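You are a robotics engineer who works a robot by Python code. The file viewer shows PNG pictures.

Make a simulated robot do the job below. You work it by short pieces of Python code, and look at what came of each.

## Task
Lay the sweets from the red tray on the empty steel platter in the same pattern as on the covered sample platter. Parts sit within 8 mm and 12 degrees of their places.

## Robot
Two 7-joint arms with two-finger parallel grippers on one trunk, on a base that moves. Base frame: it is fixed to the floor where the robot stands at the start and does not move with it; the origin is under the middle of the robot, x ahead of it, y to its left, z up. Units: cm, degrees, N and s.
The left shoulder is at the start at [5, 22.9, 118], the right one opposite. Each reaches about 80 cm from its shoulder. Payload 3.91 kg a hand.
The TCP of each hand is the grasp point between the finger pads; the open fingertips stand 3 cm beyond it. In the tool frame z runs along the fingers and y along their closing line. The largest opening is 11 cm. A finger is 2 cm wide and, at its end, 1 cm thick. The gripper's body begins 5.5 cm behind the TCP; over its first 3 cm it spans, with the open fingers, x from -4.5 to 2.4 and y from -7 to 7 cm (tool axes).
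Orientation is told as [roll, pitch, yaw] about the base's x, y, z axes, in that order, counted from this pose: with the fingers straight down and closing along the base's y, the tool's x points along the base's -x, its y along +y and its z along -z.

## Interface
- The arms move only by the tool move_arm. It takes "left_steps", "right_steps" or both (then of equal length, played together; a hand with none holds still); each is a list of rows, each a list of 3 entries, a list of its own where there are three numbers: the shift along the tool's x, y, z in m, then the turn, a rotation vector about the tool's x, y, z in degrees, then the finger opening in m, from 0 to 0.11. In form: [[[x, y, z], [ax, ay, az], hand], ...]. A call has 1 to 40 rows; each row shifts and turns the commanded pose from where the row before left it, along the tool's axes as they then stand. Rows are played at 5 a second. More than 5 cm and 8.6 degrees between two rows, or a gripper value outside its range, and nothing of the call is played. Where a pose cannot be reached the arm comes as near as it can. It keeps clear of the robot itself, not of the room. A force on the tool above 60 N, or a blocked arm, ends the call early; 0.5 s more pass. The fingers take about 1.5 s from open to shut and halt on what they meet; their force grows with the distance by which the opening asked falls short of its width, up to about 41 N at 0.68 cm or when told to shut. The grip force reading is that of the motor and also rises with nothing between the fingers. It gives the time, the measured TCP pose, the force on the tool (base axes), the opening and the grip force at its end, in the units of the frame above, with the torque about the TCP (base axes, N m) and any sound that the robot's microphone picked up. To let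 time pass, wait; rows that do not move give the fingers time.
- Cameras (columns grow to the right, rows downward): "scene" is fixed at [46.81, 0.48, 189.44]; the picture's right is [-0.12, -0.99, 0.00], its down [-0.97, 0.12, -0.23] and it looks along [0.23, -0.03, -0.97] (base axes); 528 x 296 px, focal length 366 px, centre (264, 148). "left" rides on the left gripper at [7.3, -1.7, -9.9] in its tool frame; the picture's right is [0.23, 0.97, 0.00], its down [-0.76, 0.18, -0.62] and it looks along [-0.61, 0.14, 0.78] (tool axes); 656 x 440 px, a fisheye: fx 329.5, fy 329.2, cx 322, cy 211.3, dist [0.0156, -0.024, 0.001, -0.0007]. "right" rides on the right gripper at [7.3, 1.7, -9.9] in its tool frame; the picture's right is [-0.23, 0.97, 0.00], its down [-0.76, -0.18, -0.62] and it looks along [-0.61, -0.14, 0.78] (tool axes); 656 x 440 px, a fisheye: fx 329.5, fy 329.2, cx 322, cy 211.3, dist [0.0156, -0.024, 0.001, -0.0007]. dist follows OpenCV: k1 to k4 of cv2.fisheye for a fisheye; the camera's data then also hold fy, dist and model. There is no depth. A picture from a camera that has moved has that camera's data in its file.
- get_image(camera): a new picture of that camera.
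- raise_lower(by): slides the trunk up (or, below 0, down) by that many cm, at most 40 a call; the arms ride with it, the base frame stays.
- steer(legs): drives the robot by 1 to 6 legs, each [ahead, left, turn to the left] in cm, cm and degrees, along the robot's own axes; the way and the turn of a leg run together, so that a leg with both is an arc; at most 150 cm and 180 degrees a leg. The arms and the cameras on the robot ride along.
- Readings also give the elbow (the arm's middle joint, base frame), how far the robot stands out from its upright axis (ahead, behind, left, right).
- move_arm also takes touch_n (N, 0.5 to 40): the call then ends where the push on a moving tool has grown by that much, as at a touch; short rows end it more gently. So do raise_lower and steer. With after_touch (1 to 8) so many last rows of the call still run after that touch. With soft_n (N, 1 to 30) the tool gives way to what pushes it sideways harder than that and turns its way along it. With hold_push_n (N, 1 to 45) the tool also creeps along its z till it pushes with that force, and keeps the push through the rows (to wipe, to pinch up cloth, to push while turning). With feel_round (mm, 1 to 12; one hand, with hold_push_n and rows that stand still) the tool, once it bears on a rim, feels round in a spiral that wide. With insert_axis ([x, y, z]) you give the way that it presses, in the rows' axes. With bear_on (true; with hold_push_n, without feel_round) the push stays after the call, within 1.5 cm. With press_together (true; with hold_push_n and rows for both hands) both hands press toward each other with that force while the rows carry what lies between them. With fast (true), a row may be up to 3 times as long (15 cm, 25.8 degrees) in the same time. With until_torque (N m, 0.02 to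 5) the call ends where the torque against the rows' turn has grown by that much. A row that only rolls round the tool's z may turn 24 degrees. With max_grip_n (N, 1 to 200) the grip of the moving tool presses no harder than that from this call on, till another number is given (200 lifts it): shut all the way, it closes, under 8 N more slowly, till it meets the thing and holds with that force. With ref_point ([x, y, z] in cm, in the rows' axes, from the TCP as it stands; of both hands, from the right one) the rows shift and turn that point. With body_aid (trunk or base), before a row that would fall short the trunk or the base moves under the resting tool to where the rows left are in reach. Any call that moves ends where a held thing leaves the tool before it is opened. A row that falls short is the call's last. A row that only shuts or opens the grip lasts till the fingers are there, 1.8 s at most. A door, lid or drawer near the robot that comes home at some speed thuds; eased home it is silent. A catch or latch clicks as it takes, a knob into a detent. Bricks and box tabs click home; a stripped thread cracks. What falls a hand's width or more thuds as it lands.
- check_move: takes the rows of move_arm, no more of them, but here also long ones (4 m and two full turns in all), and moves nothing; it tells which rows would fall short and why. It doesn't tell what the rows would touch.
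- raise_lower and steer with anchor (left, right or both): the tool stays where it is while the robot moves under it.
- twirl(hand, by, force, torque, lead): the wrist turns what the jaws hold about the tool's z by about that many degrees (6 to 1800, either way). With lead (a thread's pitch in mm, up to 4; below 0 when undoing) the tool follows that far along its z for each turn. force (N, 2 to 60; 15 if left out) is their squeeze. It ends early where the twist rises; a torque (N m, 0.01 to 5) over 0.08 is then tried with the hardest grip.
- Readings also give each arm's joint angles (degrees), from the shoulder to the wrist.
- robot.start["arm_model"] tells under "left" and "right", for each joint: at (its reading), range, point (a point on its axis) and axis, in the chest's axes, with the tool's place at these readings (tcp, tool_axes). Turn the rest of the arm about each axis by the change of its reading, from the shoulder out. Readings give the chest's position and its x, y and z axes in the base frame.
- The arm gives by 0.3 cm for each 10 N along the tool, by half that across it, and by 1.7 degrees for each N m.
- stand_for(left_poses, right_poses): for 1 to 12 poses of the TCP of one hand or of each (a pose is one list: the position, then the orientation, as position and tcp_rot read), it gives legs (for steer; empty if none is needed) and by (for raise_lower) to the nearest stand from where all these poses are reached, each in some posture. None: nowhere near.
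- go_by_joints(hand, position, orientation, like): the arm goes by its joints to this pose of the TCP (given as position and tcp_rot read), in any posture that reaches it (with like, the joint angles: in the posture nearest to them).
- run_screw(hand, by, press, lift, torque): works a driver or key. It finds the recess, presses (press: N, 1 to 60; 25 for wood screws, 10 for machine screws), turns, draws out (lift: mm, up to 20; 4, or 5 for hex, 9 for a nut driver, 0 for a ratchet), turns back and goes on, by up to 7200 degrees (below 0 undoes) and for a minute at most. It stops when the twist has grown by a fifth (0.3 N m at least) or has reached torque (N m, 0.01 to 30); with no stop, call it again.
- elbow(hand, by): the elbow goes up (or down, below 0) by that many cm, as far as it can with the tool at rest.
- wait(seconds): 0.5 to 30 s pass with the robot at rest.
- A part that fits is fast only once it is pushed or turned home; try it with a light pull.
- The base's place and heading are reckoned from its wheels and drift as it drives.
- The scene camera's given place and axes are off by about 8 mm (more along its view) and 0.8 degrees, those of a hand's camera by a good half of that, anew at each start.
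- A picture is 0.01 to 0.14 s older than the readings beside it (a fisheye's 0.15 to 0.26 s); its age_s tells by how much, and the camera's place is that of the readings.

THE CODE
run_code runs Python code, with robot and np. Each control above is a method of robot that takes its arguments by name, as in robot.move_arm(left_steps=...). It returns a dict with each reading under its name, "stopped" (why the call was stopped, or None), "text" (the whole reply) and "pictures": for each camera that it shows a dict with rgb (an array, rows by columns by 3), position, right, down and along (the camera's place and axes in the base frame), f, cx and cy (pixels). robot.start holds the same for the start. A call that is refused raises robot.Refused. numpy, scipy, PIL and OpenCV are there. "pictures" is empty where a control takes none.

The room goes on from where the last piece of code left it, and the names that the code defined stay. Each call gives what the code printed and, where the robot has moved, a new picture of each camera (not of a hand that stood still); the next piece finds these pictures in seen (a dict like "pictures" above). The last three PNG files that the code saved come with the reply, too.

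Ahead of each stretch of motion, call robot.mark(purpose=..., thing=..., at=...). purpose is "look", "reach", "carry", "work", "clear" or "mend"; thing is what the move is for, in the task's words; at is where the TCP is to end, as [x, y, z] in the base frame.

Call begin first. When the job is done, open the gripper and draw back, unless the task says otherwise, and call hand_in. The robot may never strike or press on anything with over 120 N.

Request:
begin()

```text
The code runs in /workdir/runs/start0.
clock: 0.0
left_position: [40.69, 9.1, 112.98]
left_tcp_rot: [0.0, 0.1, 0.0]
left_ft_force: [-0.3, 0.3, -0.2]
left_torque: [-0.02, 0.0, 0.01]
left_grip_width: 11.02
left_finger_force: 0.1
left_joint angles: [100.7, 30.2, -77.0, 104.2, -76.1, 105.3, -103.1]
left_elbow: [32.21, 36.86, 123.57]
right_position: [35.2, -22.03, 114.99]
right_tcp_rot: [0.1, 0.0, 0.0]
right_ft_force: [-0.3, 0.4, -0.8]
right_torque: [0.02, 0.01, -0.04]
right_grip_width: 11.01
right_finger_force: 0.0
right_joint angles: [95.0, 53.7, -62.9, 119.3, -70.8, 115.2, -109.3]
right_elbow: [24.76, -46.63, 120.44]
trunk travel left (down, up): [-40.0, 10.3]
robot x, y, heading: [-0.55, -0.22, -0.2]
stands out: [45.1, 29.5, 43.0, 53.7]
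chest position: [0.01, -0.09, 117.97]
chest axes: [[1.0, 0.0, 0.0], [0.0, 1.0, 0.0], [0.0, 0.0, 1.0]]
at 0 s; pictures: scene, right, left
```

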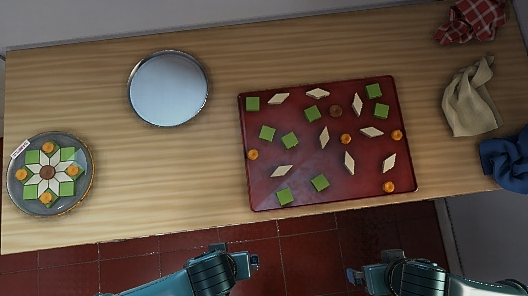

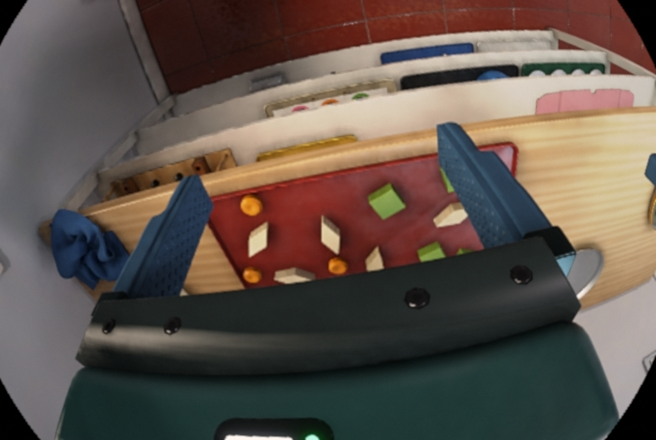

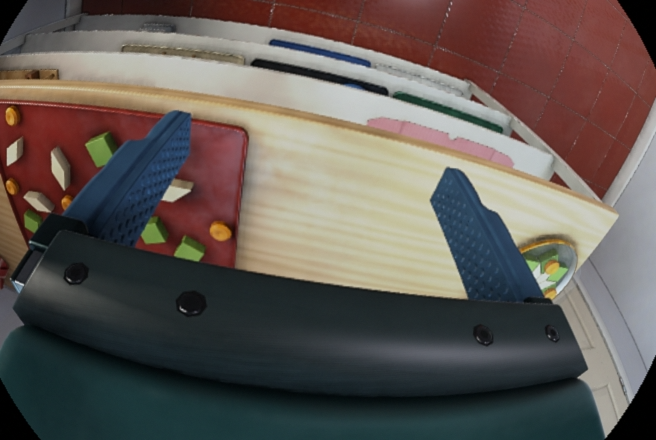

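```python
from PIL import Image
import cv2, json
st=robot.start
print(st.keys())
for k,p in st['pictures'].items():
    print(k,{a:(b if a!='rgb' else b.shape) for a,b in p.items()})
print(st['arm_model'])
sc=st['pictures']['scene']['rgb']
Image.fromarray(sc).resize((1584,888),Image.LANCZOS).save('scene.png')
Image.fromarray(sc[120:230,0:110]).resize((990,990),Image.BICUBIC).save('sample.png')
Image.fromarray(sc[65:220,225:425]).resize((1400,1085),Image.BICUBIC).save('tray.png')
```

```text
dict_keys(['stopped', 'text', 'clock', 'left_position', 'left_tcp_rot', 'left_ft_force', 'left_torque', 'left_grip_width', 'left_finger_force', 'left_joint angles', 'left_elbow', 'right_position', 'right_tcp_rot', 'right_ft_force', 'right_torque', 'right_grip_width', 'right_finger_force', 'right_joint angles', 'right_elbow', 'trunk travel left (down, up)', 'robot x, y, heading', 'stands out', 'chest position', 'chest axes', 'pictures', 'arm_model'])
scene {'position': array([ 46.81,   0.48, 189.44]), 'right': array([-0.1221, -0.9925,  0.    ]), 'down': array([-0.966 ,  0.1188, -0.2298]), 'along': array([ 0.2281, -0.0281, -0.9732]), 'f': 366.4, 'cx': 264.0, 'cy': 148.0, 'age_s': 0.068, 'rgb': (296, 528, 3)}
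right {'position': array([ 28.05, -20.26, 124.89]), 'right': array([0.2287, 0.9735, 0.    ]), 'down': array([ 0.7604, -0.1786,  0.6243]), 'along': array([ 0.6078, -0.1428, -0.7811]), 'f': 329.5, 'cx': 322.0, 'cy': 211.3, 'fy': 329.2, 'dist': array([ 0.0156, -0.024 ,  0.001 , -0.0007]), 'model': 'fisheye', 'age_s': 0.233, 'rgb': (440, 656, 3)}
left {'position': array([ 33.43,   7.47, 122.91]), 'right': array([-2.285e-01,  9.736e-01, -3.000e-04]), 'down': array([0.7612, 0.1789, 0.6234]), 'along': array([ 0.6069,  0.1423, -0.7819]), 'f': 329.5, 'cx': 322.0, 'cy': 211.3, 'fy': 329.2, 'dist': array([ 0.0156, -0.024 ,  0.001 , -0.0007]), 'model': 'fisheye', 'age_s': 0.177, 'rgb': (440, 656, 3)}
{'left': {'at': [100.72, 30.2, -76.99, 104.15, -76.06, 105.29, -103.1], 'range': [[-66.0, 170.0], [-23.0, 147.0], [-147.0, 147.0], [2.0, 144.0], [-164.0, 164.0], [-115.0, 115.0], [-172.0, 172.0]], 'point': [[5.0, 16.46, 0.0], [5.0, 22.9, 0.0], [12.9, 27.58, 1.49], [32.21, 36.81, 5.61], [36.17, 28.35, 8.6], [40.63, 9.19, 13.98], [40.63, 9.19, 8.48]], 'axis': [[0.0, -1.0, 0.0], [-0.186, 0.0, 0.9826], [-0.8492, -0.503, -0.1607], [0.2925, -0.1946, -0.9363], [-0.2186, 0.9395, -0.2636], [0.974, 0.2266, -0.0001], [0.0001, 0.0, 1.0]], 'slides': [False, False, False, False, False, False, False], 'tcp': [40.62, 9.19, -5.02], 'tool_axes': [[-1.0, 0.0, 0.0001], [0.0, 1.0, 0.0], [-0.0001, 0.0, -1.0]]}, 'right': {'at': [94.99, 53.66, -62.86, 119.29, -70.79, 115.16, -109.32], 'range': [[-66.0, 170.0], [-23.0, 147.0], [-147.0, 147.0], [2.0, 144.0], [-164.0, 164.0], [-115.0, 115.0], [-172.0, 172.0]], 'point': [[5.0, -16.46, 0.0], [5.0, -22.9, 0.0], [10.49, -30.39, 0.48], [24.65, -46.82, 2.63], [29.21, -39.51, 7.31], [35.32, -22.09, 15.99], [35.32, -22.09, 10.49]], 'axis': [[0.0, -1.0, 0.0], [0.087, 0.0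, -0.9962], [0.5903, -0.8056, 0.0516], [-0.4435, -0.2703, 0.8545], [0.2994, 0.854, 0.4255], [-0.9437, 0.3309, -0.0001], [0.0003, 0.0003, -1.0]], 'slides': [False, False, False, False, False, False, False], 'tcp': [35.32, -22.08, -3.01], 'tool_axes': [[-1.0, 0.0001, -0.0003], [0.0001, 1.0, 0.0003], [0.0003, 0.0003, -1.0]]}}
at 0 s; pictures: scene.png, sample.png, tray.png
```

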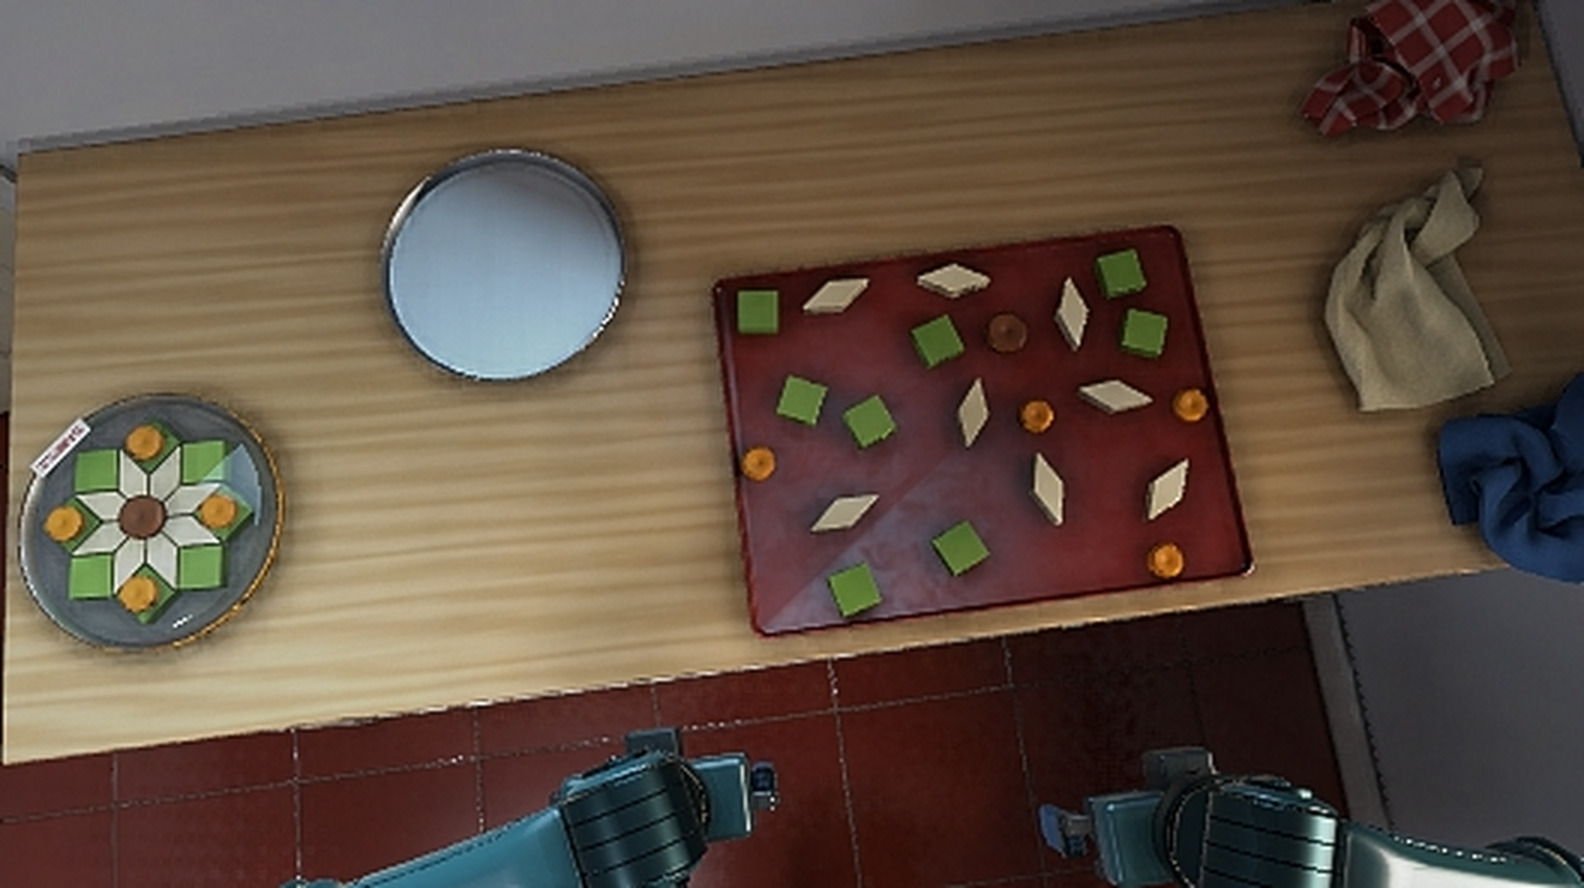

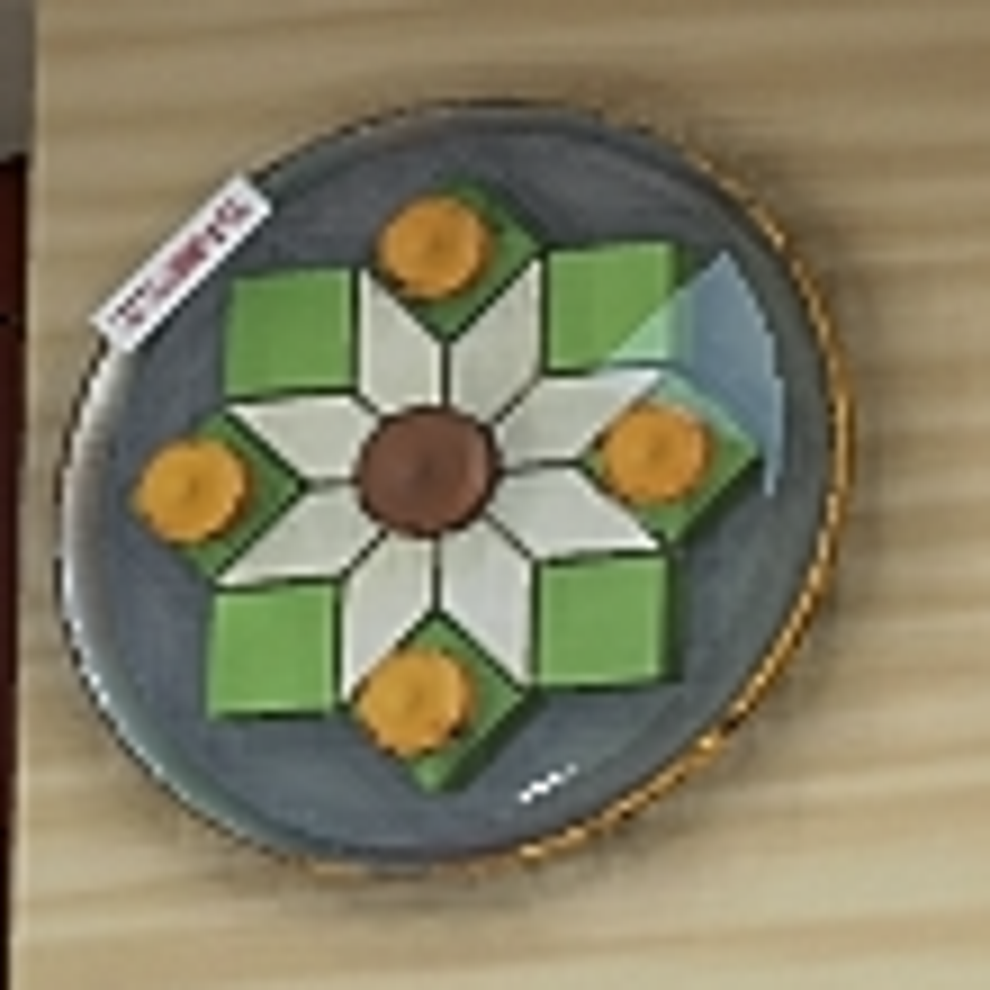

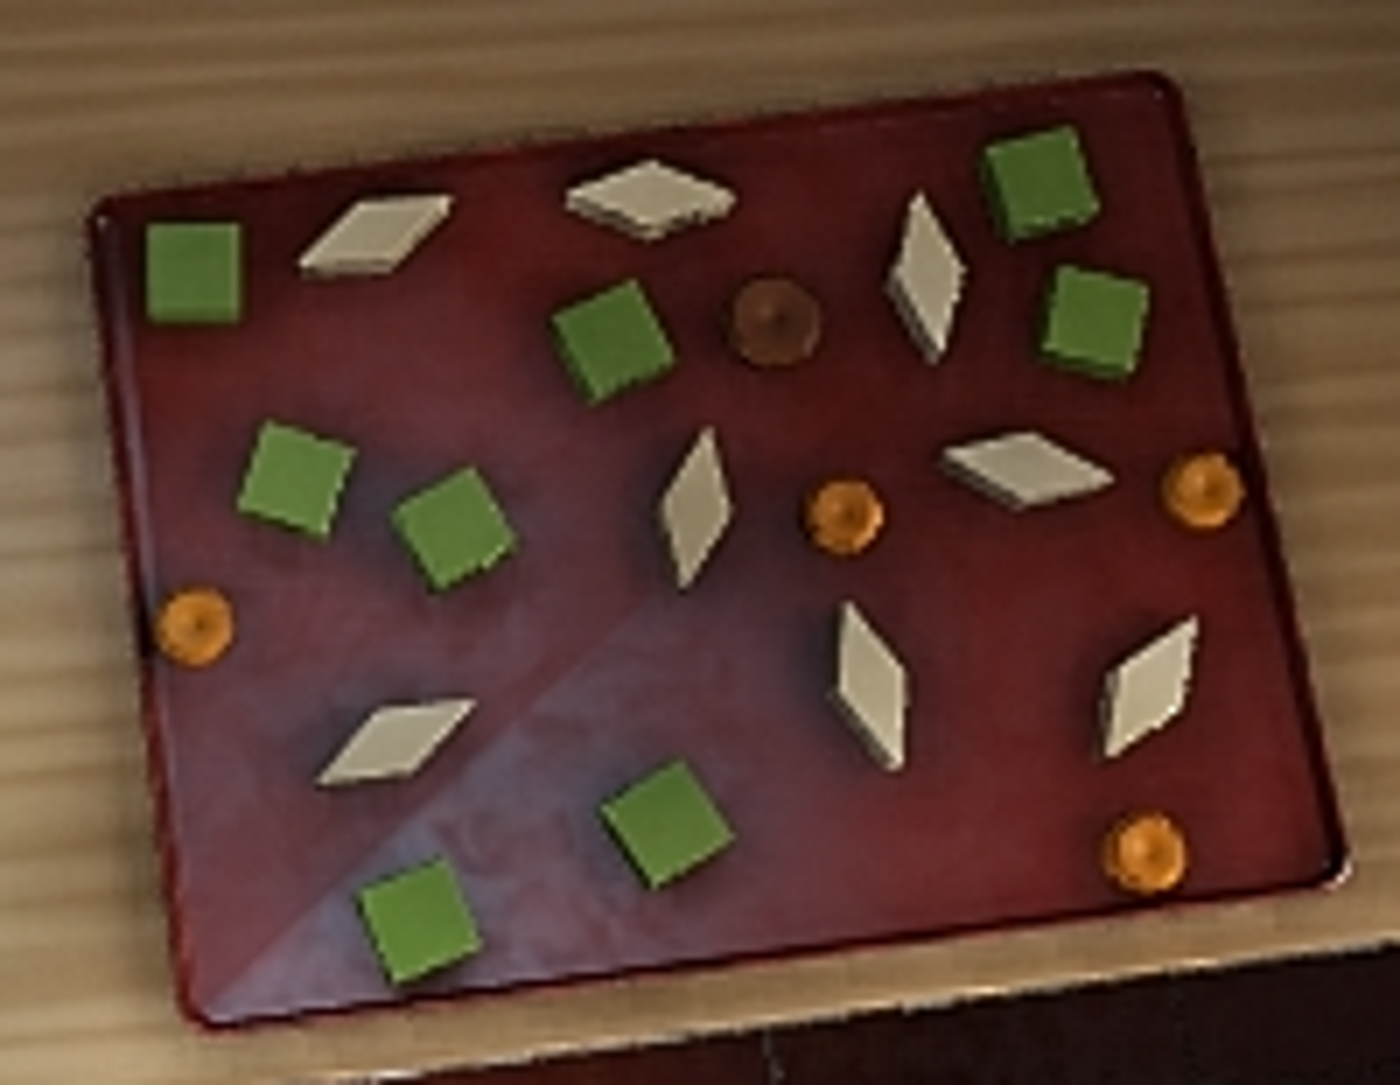

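```python
def ray(p,u,v):
    u=np.asarray(u,float);v=np.asarray(v,float)
    if p.get('model')=='fisheye':
        x=(u-p['cx'])/p['f'];y=(v-p['cy'])/p['fy']
        rd=np.hypot(x,y);th=rd.copy();k=p['dist']
        for i in range(12):
            th=rd/(1+k[0]*th**2+k[1]*th**4+k[2]*th**6+k[3]*th**8)
        s=np.sin(th)/np.maximum(rd,1e-9)
        d=(x*s)[...,None]*p['right']+(y*s)[...,None]*p['down']+np.cos(th)[...,None]*p['along']
    else:
        d=((u-p['cx'])/p['f'])[...,None]*p['right']+((v-p['cy'])/p['f'])[...,None]*p['down']+p['along']
    return d/np.linalg.norm(d,axis=-1,keepdims=True)
def proj(p,X):
    X=np.asarray(X,float)-p['position']
    x=X@p['right'];y=X@p['down'];z=X@p['along']
    if p.get('model')=='fisheye':
        r=np.hypot(x,y);th=np.arctan2(r,z);k=p['dist']
        td=th*(1+k[0]*th**2+k[1]*th**4+k[2]*th**6+k[3]*th**8)
        s=td/np.maximum(r,1e-9)
        return np.stack([p['cx']+p['f']*x*s,p['cy']+p['fy']*y*s],-1)
    return np.stack([p['cx']+p['f']*x/z,p['cy']+p['f']*y/z],-1)
def onz(p,u,v,z):
    d=ray(p,u,v);t=(z-p['position'][2])/d[...,2]
    return p['position']+t[...,None]*d
def tri(obs):
    A=np.zeros((3,3));b=np.zeros(3)
    for p,u,v in obs:
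        d=ray(p,u,v);M=np.eye(3)-np.outer(d,d);A+=M;b+=M@p['position']
    X=np.linalg.solve(A,b)
    return X,[np.round(proj(p,X)-[u,v],1) for p,u,v in obs]
def ortho(p,z,x0,x1,y0,y1,s=20):
    # picture: up = +x, left = +y ; s px per cm
    xs=x1-(np.arange(int((x1-x0)*s))+.5)/s; ys=y1-(np.arange(int((y1-y0)*s))+.5)/s
    Y,X=np.meshgrid(ys,xs)
    uv=proj(p,np.stack([X,Y,np.full_like(X,z)],-1)).astype(np.float32)
    return cv2.remap(p['rgb'],uv[...,0],uv[...,1],cv2.INTER_CUBIC)
P0=st['pictures']
S,R,L=P0['scene'],P0['right'],P0['left']
for o in [[(S,388.3,186.6),(R,251,204),(L,12,115)],[(S,396.6,134.6),(R,252,274),(L,12,186)],[(S,345.3,138.3),(R,338,265),(L,68,202)],[(S,320.2,182.5),(R,386,198),(L,101,147)],[(S,252.6,154.2),(L,220,230)]]:
    print(tri(o))
    if len(o)==3: print('   ',tri(o[1:]))
Image.fromarray(R['rgb'][120:310,190:530]).resize((1360,760),Image.BICUBIC).save('r.png')
Image.fromarray(L['rgb'][90:280,0:270]).resize((1080,760),Image.BICUBIC).save('l.png')
Image.fromarray(L['rgb'][220:320,490:600]).resize((1100,1000),Image.BICUBIC).save('l2.png')
```

```text
(array([ 54.05071929, -36.65493887,  87.44247586]), [array([5. , 4.6]), array([2.3, 2.6]), array([5.3, 4.9])])
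    (array([ 52.4942155 , -36.18061548,  88.86250563]), [array([-0. , -0.3]), array([-0.1,  0.2])])
(array([ 68.74950227, -42.20508623,  87.49296714]), [array([5.3, 3.5]), array([2.2, 2. ]), array([5.2, 3.3])])
    (array([ 66.78779982, -41.62133888,  88.87373067]), [array([0. , 0.5]), array([ 0.1, -0.5])])
(array([ 69.74468628, -27.20284668,  87.18161129]), [array([4.4, 2.9]), array([0.2, 1.3]), array([6.2, 4.4])])
    (array([ 67.49356952, -26.86031643,  88.84732337]), [array([-0. , -0.4]), array([-0.1,  0.4])])
(array([ 57.88359099, -17.81549633,  86.84642503]), [array([3.7, 3.6]), array([-0.9,  3. ]), array([7.4, 5. ])])
    (array([ 56.03689016, -17.74360117,  88.61854861]), [array([0. , 0.2]), array([ 0. , -0.2])])
(array([69.38661944,  0.31635381, 86.17671014]), [array([2.4, 0.4]), array([4.1, 1.9])])
at 0 s; pictures: r.png, l.png, l2.png
```

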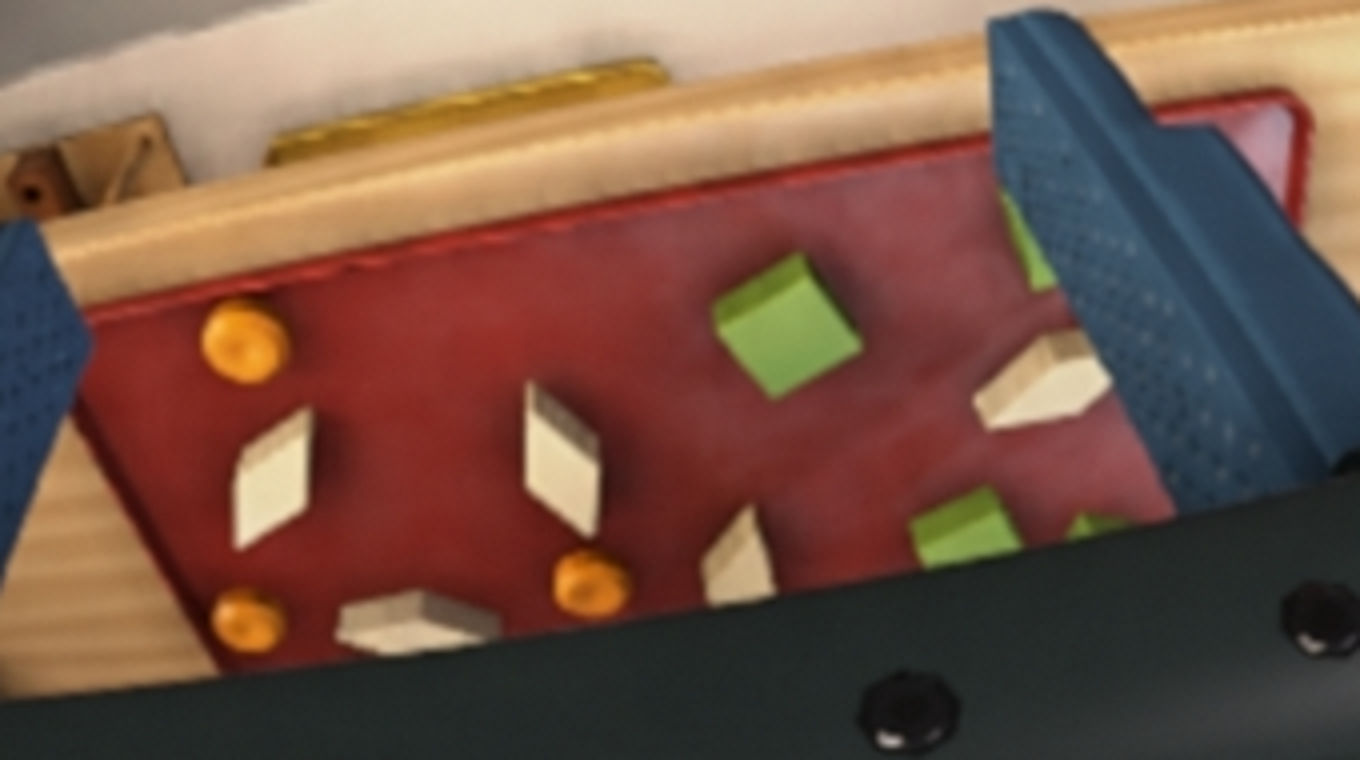

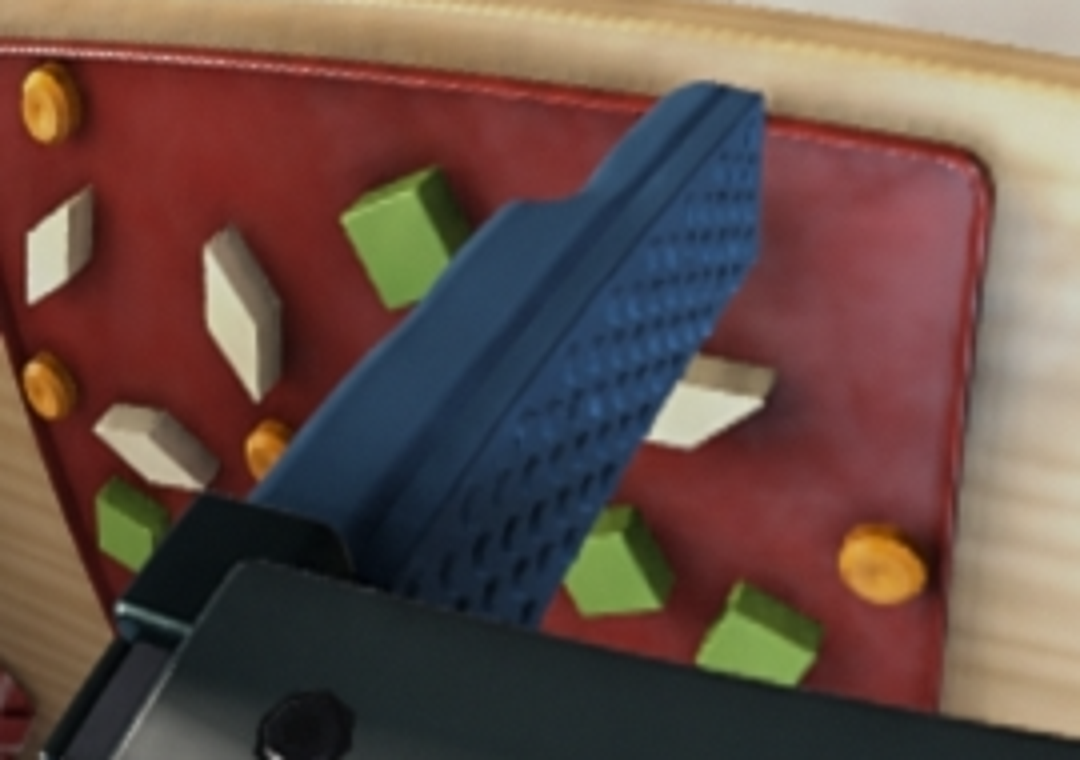

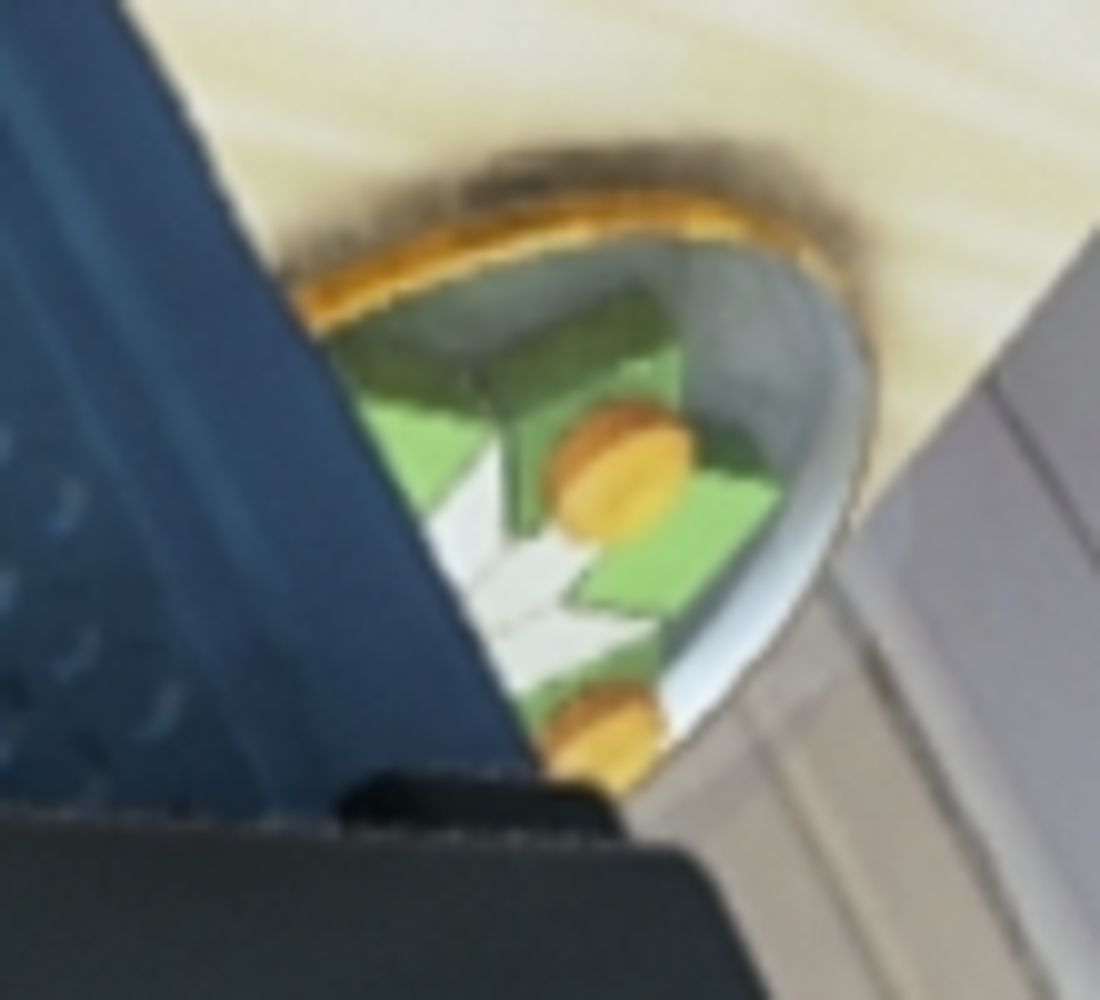

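```python
ims=[robot.get_image(camera='scene') for i in range(6)]
print(ims[0].keys())
sca=np.mean([i['pictures']['scene']['rgb'].astype(float) for i in ims]+[sc.astype(float)],0)
print(np.abs(ims[0]['pictures']['scene']['rgb'].astype(float)-sc).mean())
SA=dict(S);SA['rgb']=sca.clip(0,255).astype(np.uint8)
print(onz(S,47.8,172.2,89), onz(S,168,88,87))
Image.fromarray(ortho(SA,88.5,55,85,42,72,35)).save('sample.png')
Image.fromarray(ortho(SA,88.5,45,105,-50,40,16)).save('tray.png')
```

```text
dict_keys(['stopped', 'text', 'taken', 'pictures'])
0.7973591489216489
[70.82758751 57.93517514 89.        ] [92.60940655 23.74651107 87.        ]
at 0 s; pictures: sample.png, tray.png
```

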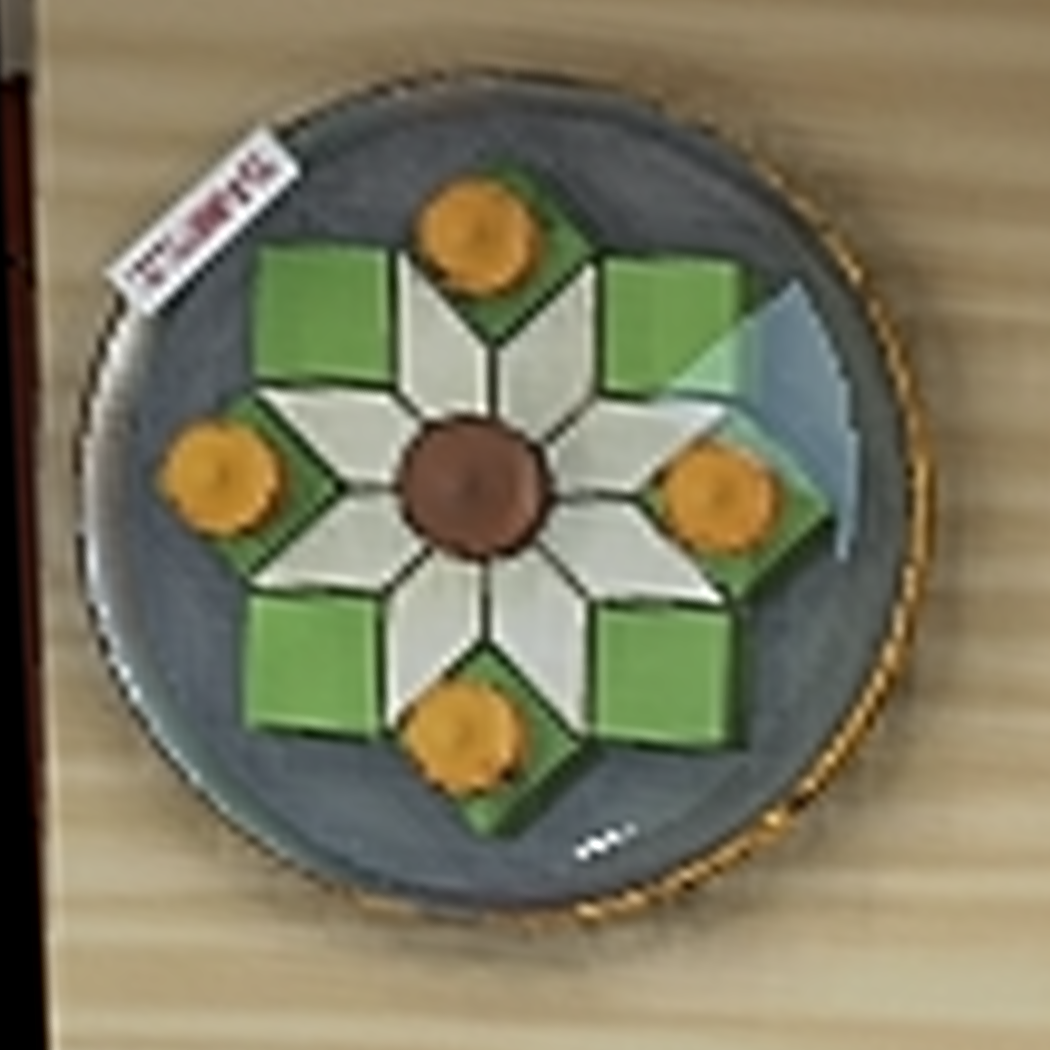

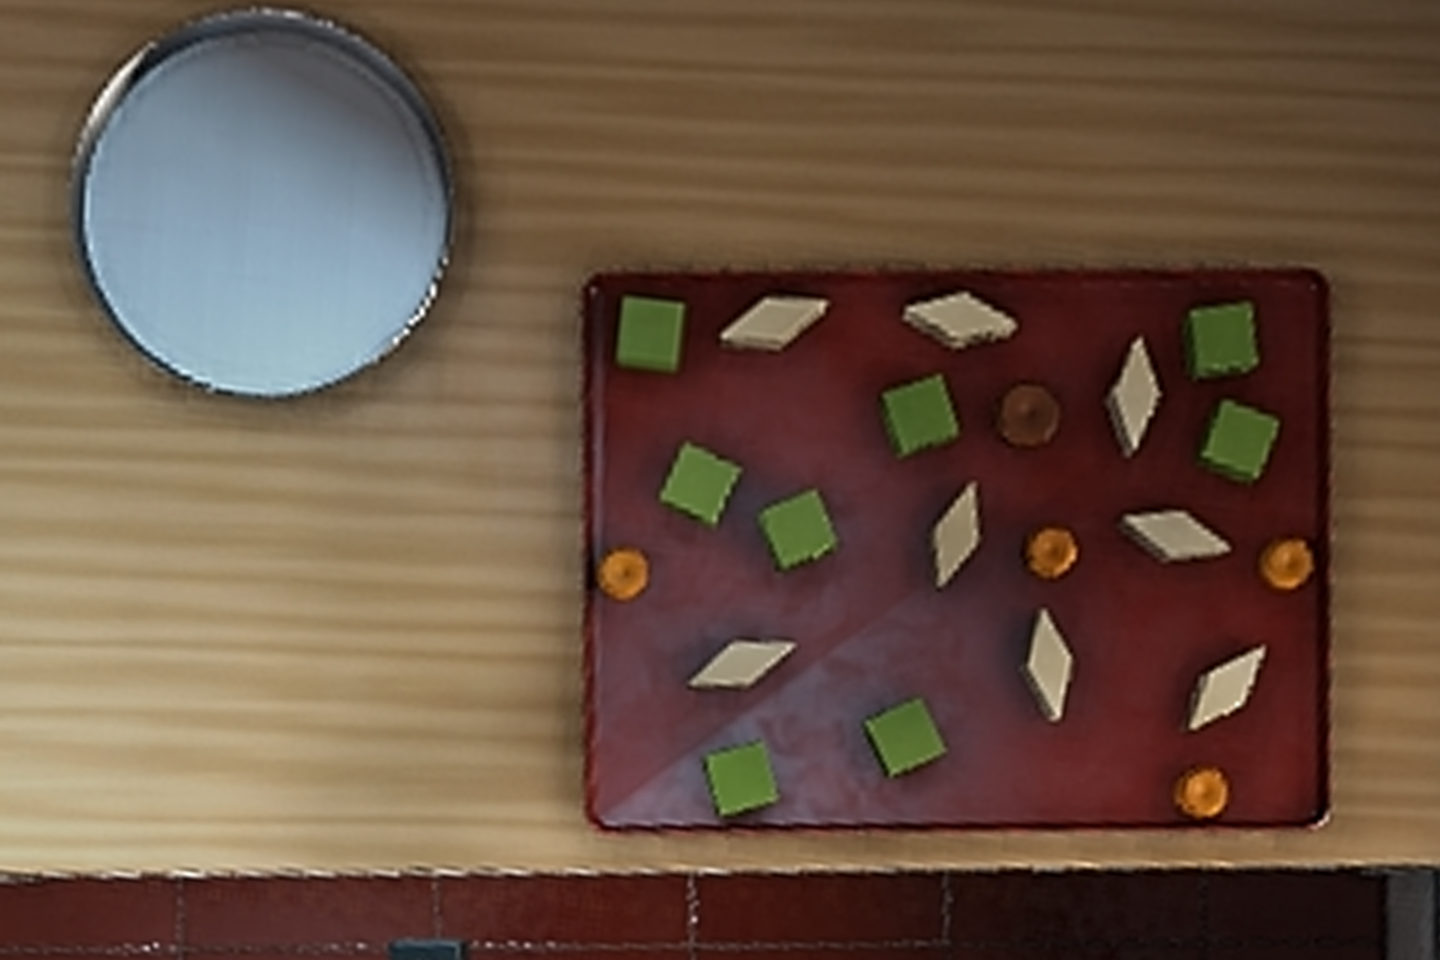

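```python
for poses in [[[90,23,91,0,0,0]],[[97,23,91,0,0,0]],[[97,23,91,0,0,90]],[[97,23,91,0,0,180]],[[97,23,91,0,-20,0]],[[97,23,91,0,0,0],[55,-10,91,0,0,0]],[[97,23,91,0,0,0],[83,-37,91,0,0,0]]]:
    try:
        r=robot.stand_for(left_poses=poses);print(poses,r['text'])
    except Exception as e: print(poses,e)
Image.fromarray(R['rgb']).resize((1312,880),Image.BICUBIC).save('r.png')
Image.fromarray(L['rgb']).resize((1312,880),Image.BICUBIC).save('l.png')
```

```text
[[90, 23, 91, 0, 0, 0]] legs: [[15.0, 15.0, 0.0], [0.0, 0.0, -60.0]]
by: -10.0
[[97, 23, 91, 0, 0, 0]] legs: None
by: None
[[97, 23, 91, 0, 0, 90]] legs: None
by: None
[[97, 23, 91, 0, 0, 180]] legs: None
by: None
[[97, 23, 91, 0, -20, 0]] legs: [[15.0, 15.0, 0.0], [0.0, 0.0, -60.0]]
by: -10.0
[[97, 23, 91, 0, 0, 0], [55, -10, 91, 0, 0, 0]] legs: None
by: None
[[97, 23, 91, 0, 0, 0], [83, -37, 91, 0, 0, 0]] legs: None
by: None
at 0 s; pictures: scene, r.png, l.png
```

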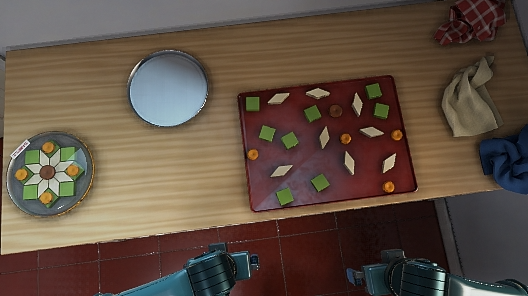

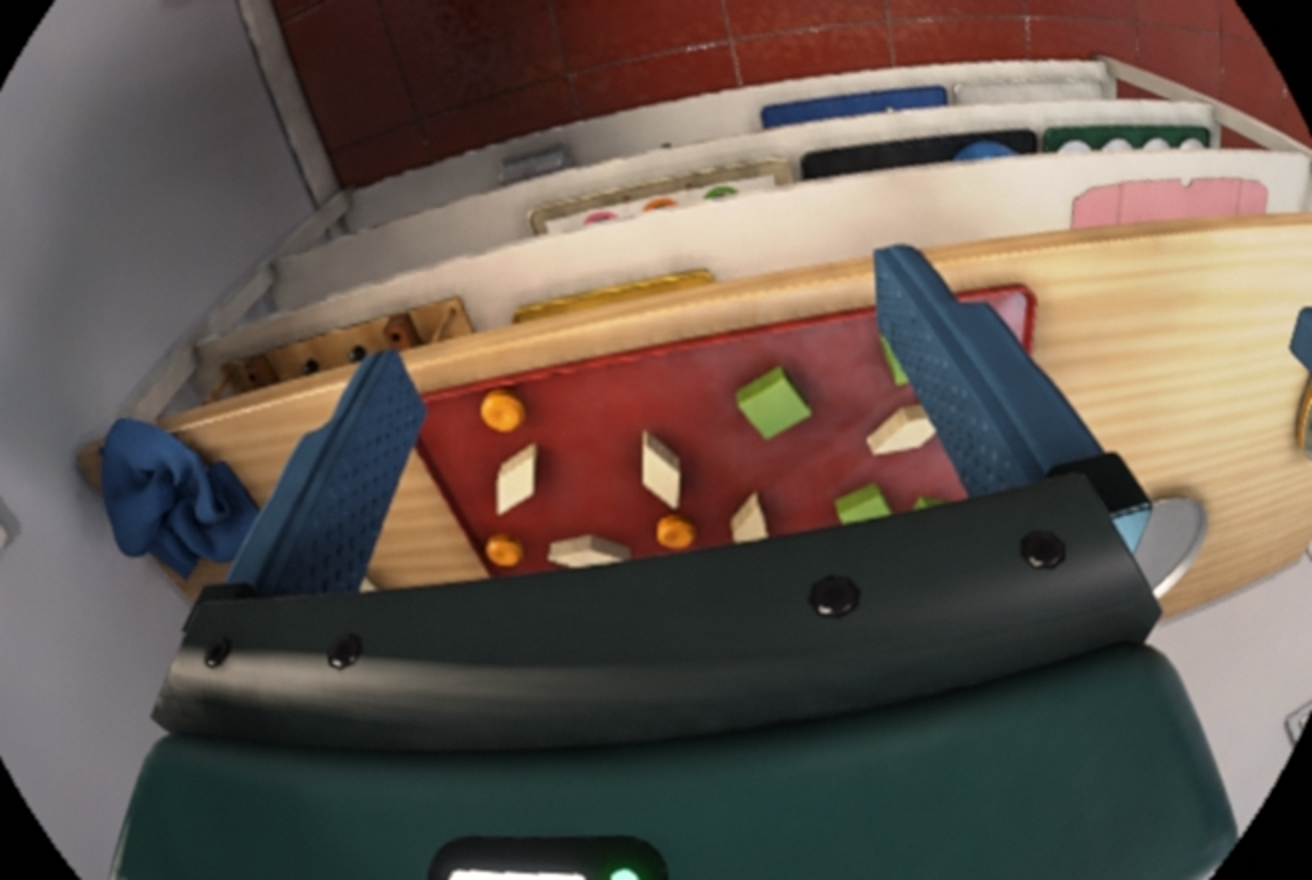

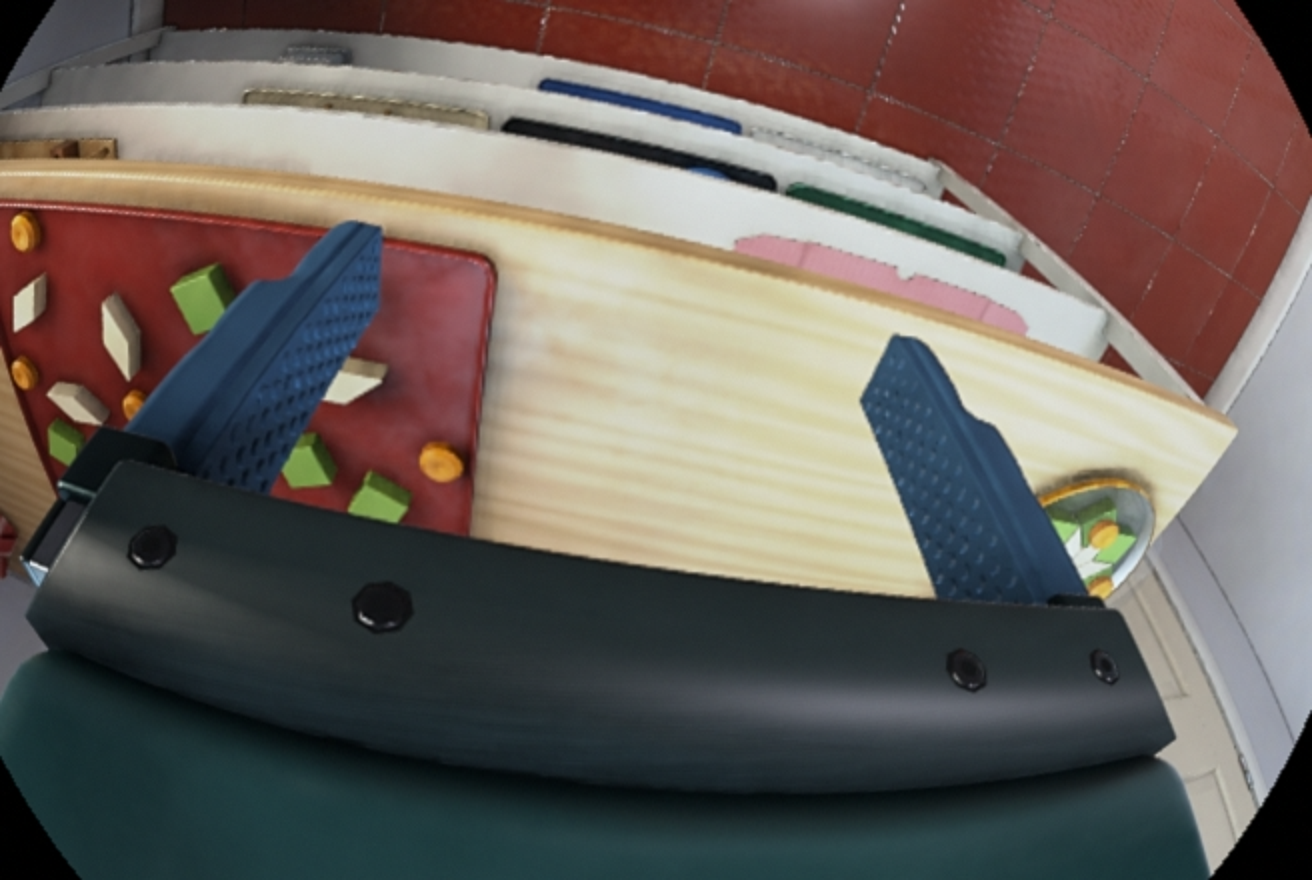

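```python
# shelves / table edge by stereo of the hand cameras
for nm,a,b in [('blue tray corner',(762,108),(541,83)),('blue tray corner2',(945,88),(741,124)),('black',(803,155),(505,122)),('black2',(1035,132),(776,178)),('green',(1047,130),(789,186)),('shelf0 L',(1103,60),(937,160)),('shelf0 R',(343,192),(165,29)),('shelf1 R',(268,262),(55,67)),('shelf1 L',(1212,103),(1022,233)),('shelf2 L',(1304,153),(1103,308)),('traycorner',(1030,290),(492,260))]:
    X,e=tri([(R,a[0]/2,a[1]/2),(L,b[0]/2,b[1]/2)]);print(nm,X.round(1),e)
for z in (86,87):
    print('edge L',onz(L,np.array([100,300,450,617]),np.array([84,112,152,214]),z).round(1).tolist())
    print('edge R',onz(R,np.array([100,300,400,600]),np.array([207,158,138,114]),z).round(1).tolist())
for poses in [[[93,23,91,0,0,0]],[[95,23,91,0,0,0]],[[92,5,91,0,0,0]],[[95,5,91,0,0,0]],[[80,23,91,0,0,0]],[[76,23,91,0,0,0]],[[72,23,91,0,0,0]],[[84,23,91,0,0,0]],[[88,23,91,0,0,0],[80,-37,91,0,0,0]]]:
    r=robot.stand_for(left_poses=poses);print(poses,r['text'].replace('\n',' '))
```

```text
blue tray corner [54.8 -5.4  8.5] [array([-0. , -0.1]), array([-0. ,  0.1])]
blue tray corner2 [54.8 29.4  8.6] [array([ 0.1, -1.6]), array([-0.8,  1.5])]
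black [54.4 -5.3 41.4] [array([-0. , -0.2]), array([-0.1,  0.2])]
black2 [54.6 29.6 41. ] [array([ 0.2, -1.9]), array([-1. ,  1.9])]
green [54.8 31.7 41. ] [array([ 0. , -0.6]), array([-0.3,  0.6])]
shelf0 L [50.1 66.9  8. ] [array([ 0.4, -1.9]), array([-1.2,  1.8])]
shelf0 R [ 50.2 -87.9   3.2] [array([-0.1, -1.2]), array([-0.4,  1.1])]
shelf1 R [ 49.7 -85.7  39.1] [array([-0.1, -1.2]), array([-0.4,  1.1])]
shelf1 L [50.9 69.6 38.5] [array([ 0.2, -1.2]), array([-0.7,  1.1])]
shelf2 L [51.2 70.5 60.7] [array([ 0.3, -1.6]), array([-1.2,  1.6])]
traycorner [51.5  2.2 87.2] [array([-0. , -2.4]), array([-1. ,  2.7])]
edge L [[48.0, -18.8, 86.0], [48.0, 8.2, 86.0], [48.4, 28.4, 86.0], [49.1, 72.5, 86.0]]
edge R [[48.4, -65.3, 86.0], [48.7, -28.2, 86.0], [48.6, -14.5, 86.0], [49.1, 20.2, 86.0]]
edge L [[47.6, -18.1, 87.0], [47.6, 8.2, 87.0], [48.0, 27.8, 87.0], [48.7, 70.7, 87.0]]
edge R [[47.9, -64.1, 87.0], [48.1, -27.9, 87.0], [48.1, -14.7, 87.0], [48.6, 19.1, 87.0]]
[[93, 23, 91, 0, 0, 0]] legs: [[15.0, 15.0, 0.0], [0.0, 0.0, -60.0]] by: -10.0
[[95, 23, 91, 0, 0, 0]] legs: [[15.0, 15.0, 0.0], [0.0, 0.0, -60.0]] by: -10.0
[[92, 5, 91, 0, 0, 0]] legs: [[15.0, 0.0, 0.0], [0.0, 0.0, -60.0]] by: -10.0
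[[95, 5, 91, 0, 0, 0]] legs: [[15.0, 0.0, 0.0], [0.0, 0.0, -60.0]] by: -10.0
[[80, 23, 91, 0, 0, 0]] legs: [[15.0, 7.5, 0.0], [0.0, 0.0, -30.0]] by: -10.0
[[76, 23, 91, 0, 0, 0]] legs: [[15.0, 0.0, 0.0], [0.0, 0.0, -30.0]] by: 0.0
[[72, 23, 91, 0, 0, 0]] legs: [[15.0, 0.0, 0.0], [0.0, 0.0, -15.0]] by: 0.0
[[84, 23, 91, 0, 0, 0]] legs: [[15.0, 7.5, 0.0], [0.0, 0.0, -60.0]] by: 0.0
[[88, 23, 91, 0, 0, 0], [80, -37, 91, 0, 0, 0]] legs: [[15.0, -7.5, 0.0], [0.0, 0.0, -60.0]] by: -10.0
at 0 s; pictures: scene
```

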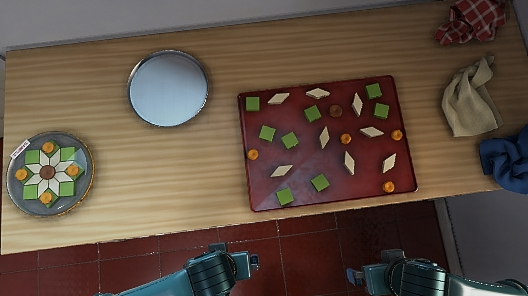

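```python
b=(255*(sca[225:296,130:480]/255)**0.55).astype(np.uint8)
Image.fromarray(b).resize((1575,320),Image.BICUBIC).save('r.png')
for u in (200,264,300,330):
    print(u,[onz(S,u,295,z).round(1).tolist() for z in (0,20,40)])
from scipy.spatial.transform import Rotation as Rot
from scipy.optimize import least_squares
AM=st['arm_model']['left']
q0=np.array(AM['at']);PT=np.array(AM['point']);AX=np.array(AM['axis']);AX/=np.linalg.norm(AX,axis=1)[:,None]
RNG=np.array(AM['range']);T0=np.array(AM['tcp']);R0=np.array(AM['tool_axes']).T
def rodr(a,t):
    K=np.array([[0,-a[2],a[1]],[a[2],0,-a[0]],[-a[1],a[0],0]]);return np.eye(3)+np.sin(t)*K+(1-np.cos(t))*K@K
def fk(q):
    Rm=np.eye(3);t=np.zeros(3);pts=[]
    for i in range(7):
        pts.append(Rm@PT[i]+t)
        Ri=rodr(AX[i],np.radians(q[i]-q0[i]))
        t=Rm@(PT[i]-Ri@PT[i])+t;Rm=Rm@Ri
    return Rm@T0+t,Rm@R0,pts
print(np.linalg.norm(PT[3]-PT[1]),np.linalg.norm(PT[5]-PT[3]),np.linalg.norm(T0-PT[5]))
for e in (2,10,20,30,40,60):
    q=q0.copy();q[3]=e;_,_,p=fk(q);print(e,np.linalg.norm(p[5]-p[1]))
print(fk(np.zeros(7)))
```

```text
200 [[22.2, 34.8, 0.0], [24.8, 31.2, 20.0], [27.4, 27.5, 40.0]]
264 [[18.5, 4.0, 0.0], [21.4, 3.6, 20.0], [24.4, 3.2, 40.0]]
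300 [[16.3, -13.4, 0.0], [19.5, -11.9, 20.0], [22.8, -10.5, 40.0]]
330 [[14.5, -27.8, 0.0], [18.0, -24.8, 20.0], [21.4, -21.9, 40.0]]
31.069990344382152 30.063560999988013 19.000002631578763
2 61.063106142782814
10 61.11903533400673
20 60.770433702588335
30 59.95946100472117
40 58.69229455069677
60 54.83139453068542
(array([  4.98931255,  22.90251971, -80.00261166]), array([[-1.00000000e+00, -5.50427076e-05, -1.59689391e-05],
       [-5.50437690e-05,  9.99999996e-01,  6.64617666e-05],
       [ 1.59652808e-05,  6.64626451e-05, -1.00000000e+00]]), [array([ 5.  , 16.46,  0.  ]), array([ 5. , 22.9,  0. ]), array([ 4.99449642, 22.90088635, -9.302283  ]), array([  6.99767674,  22.90709145, -31.00552308]), array([  5.00108197,  22.90223059, -40.60796473]), array([  4.99839059,  22.90179311, -61.0026109 ]), array([  4.99817813,  22.90162295, -66.5026109 ])])
at 0 s; pictures: r.png
```

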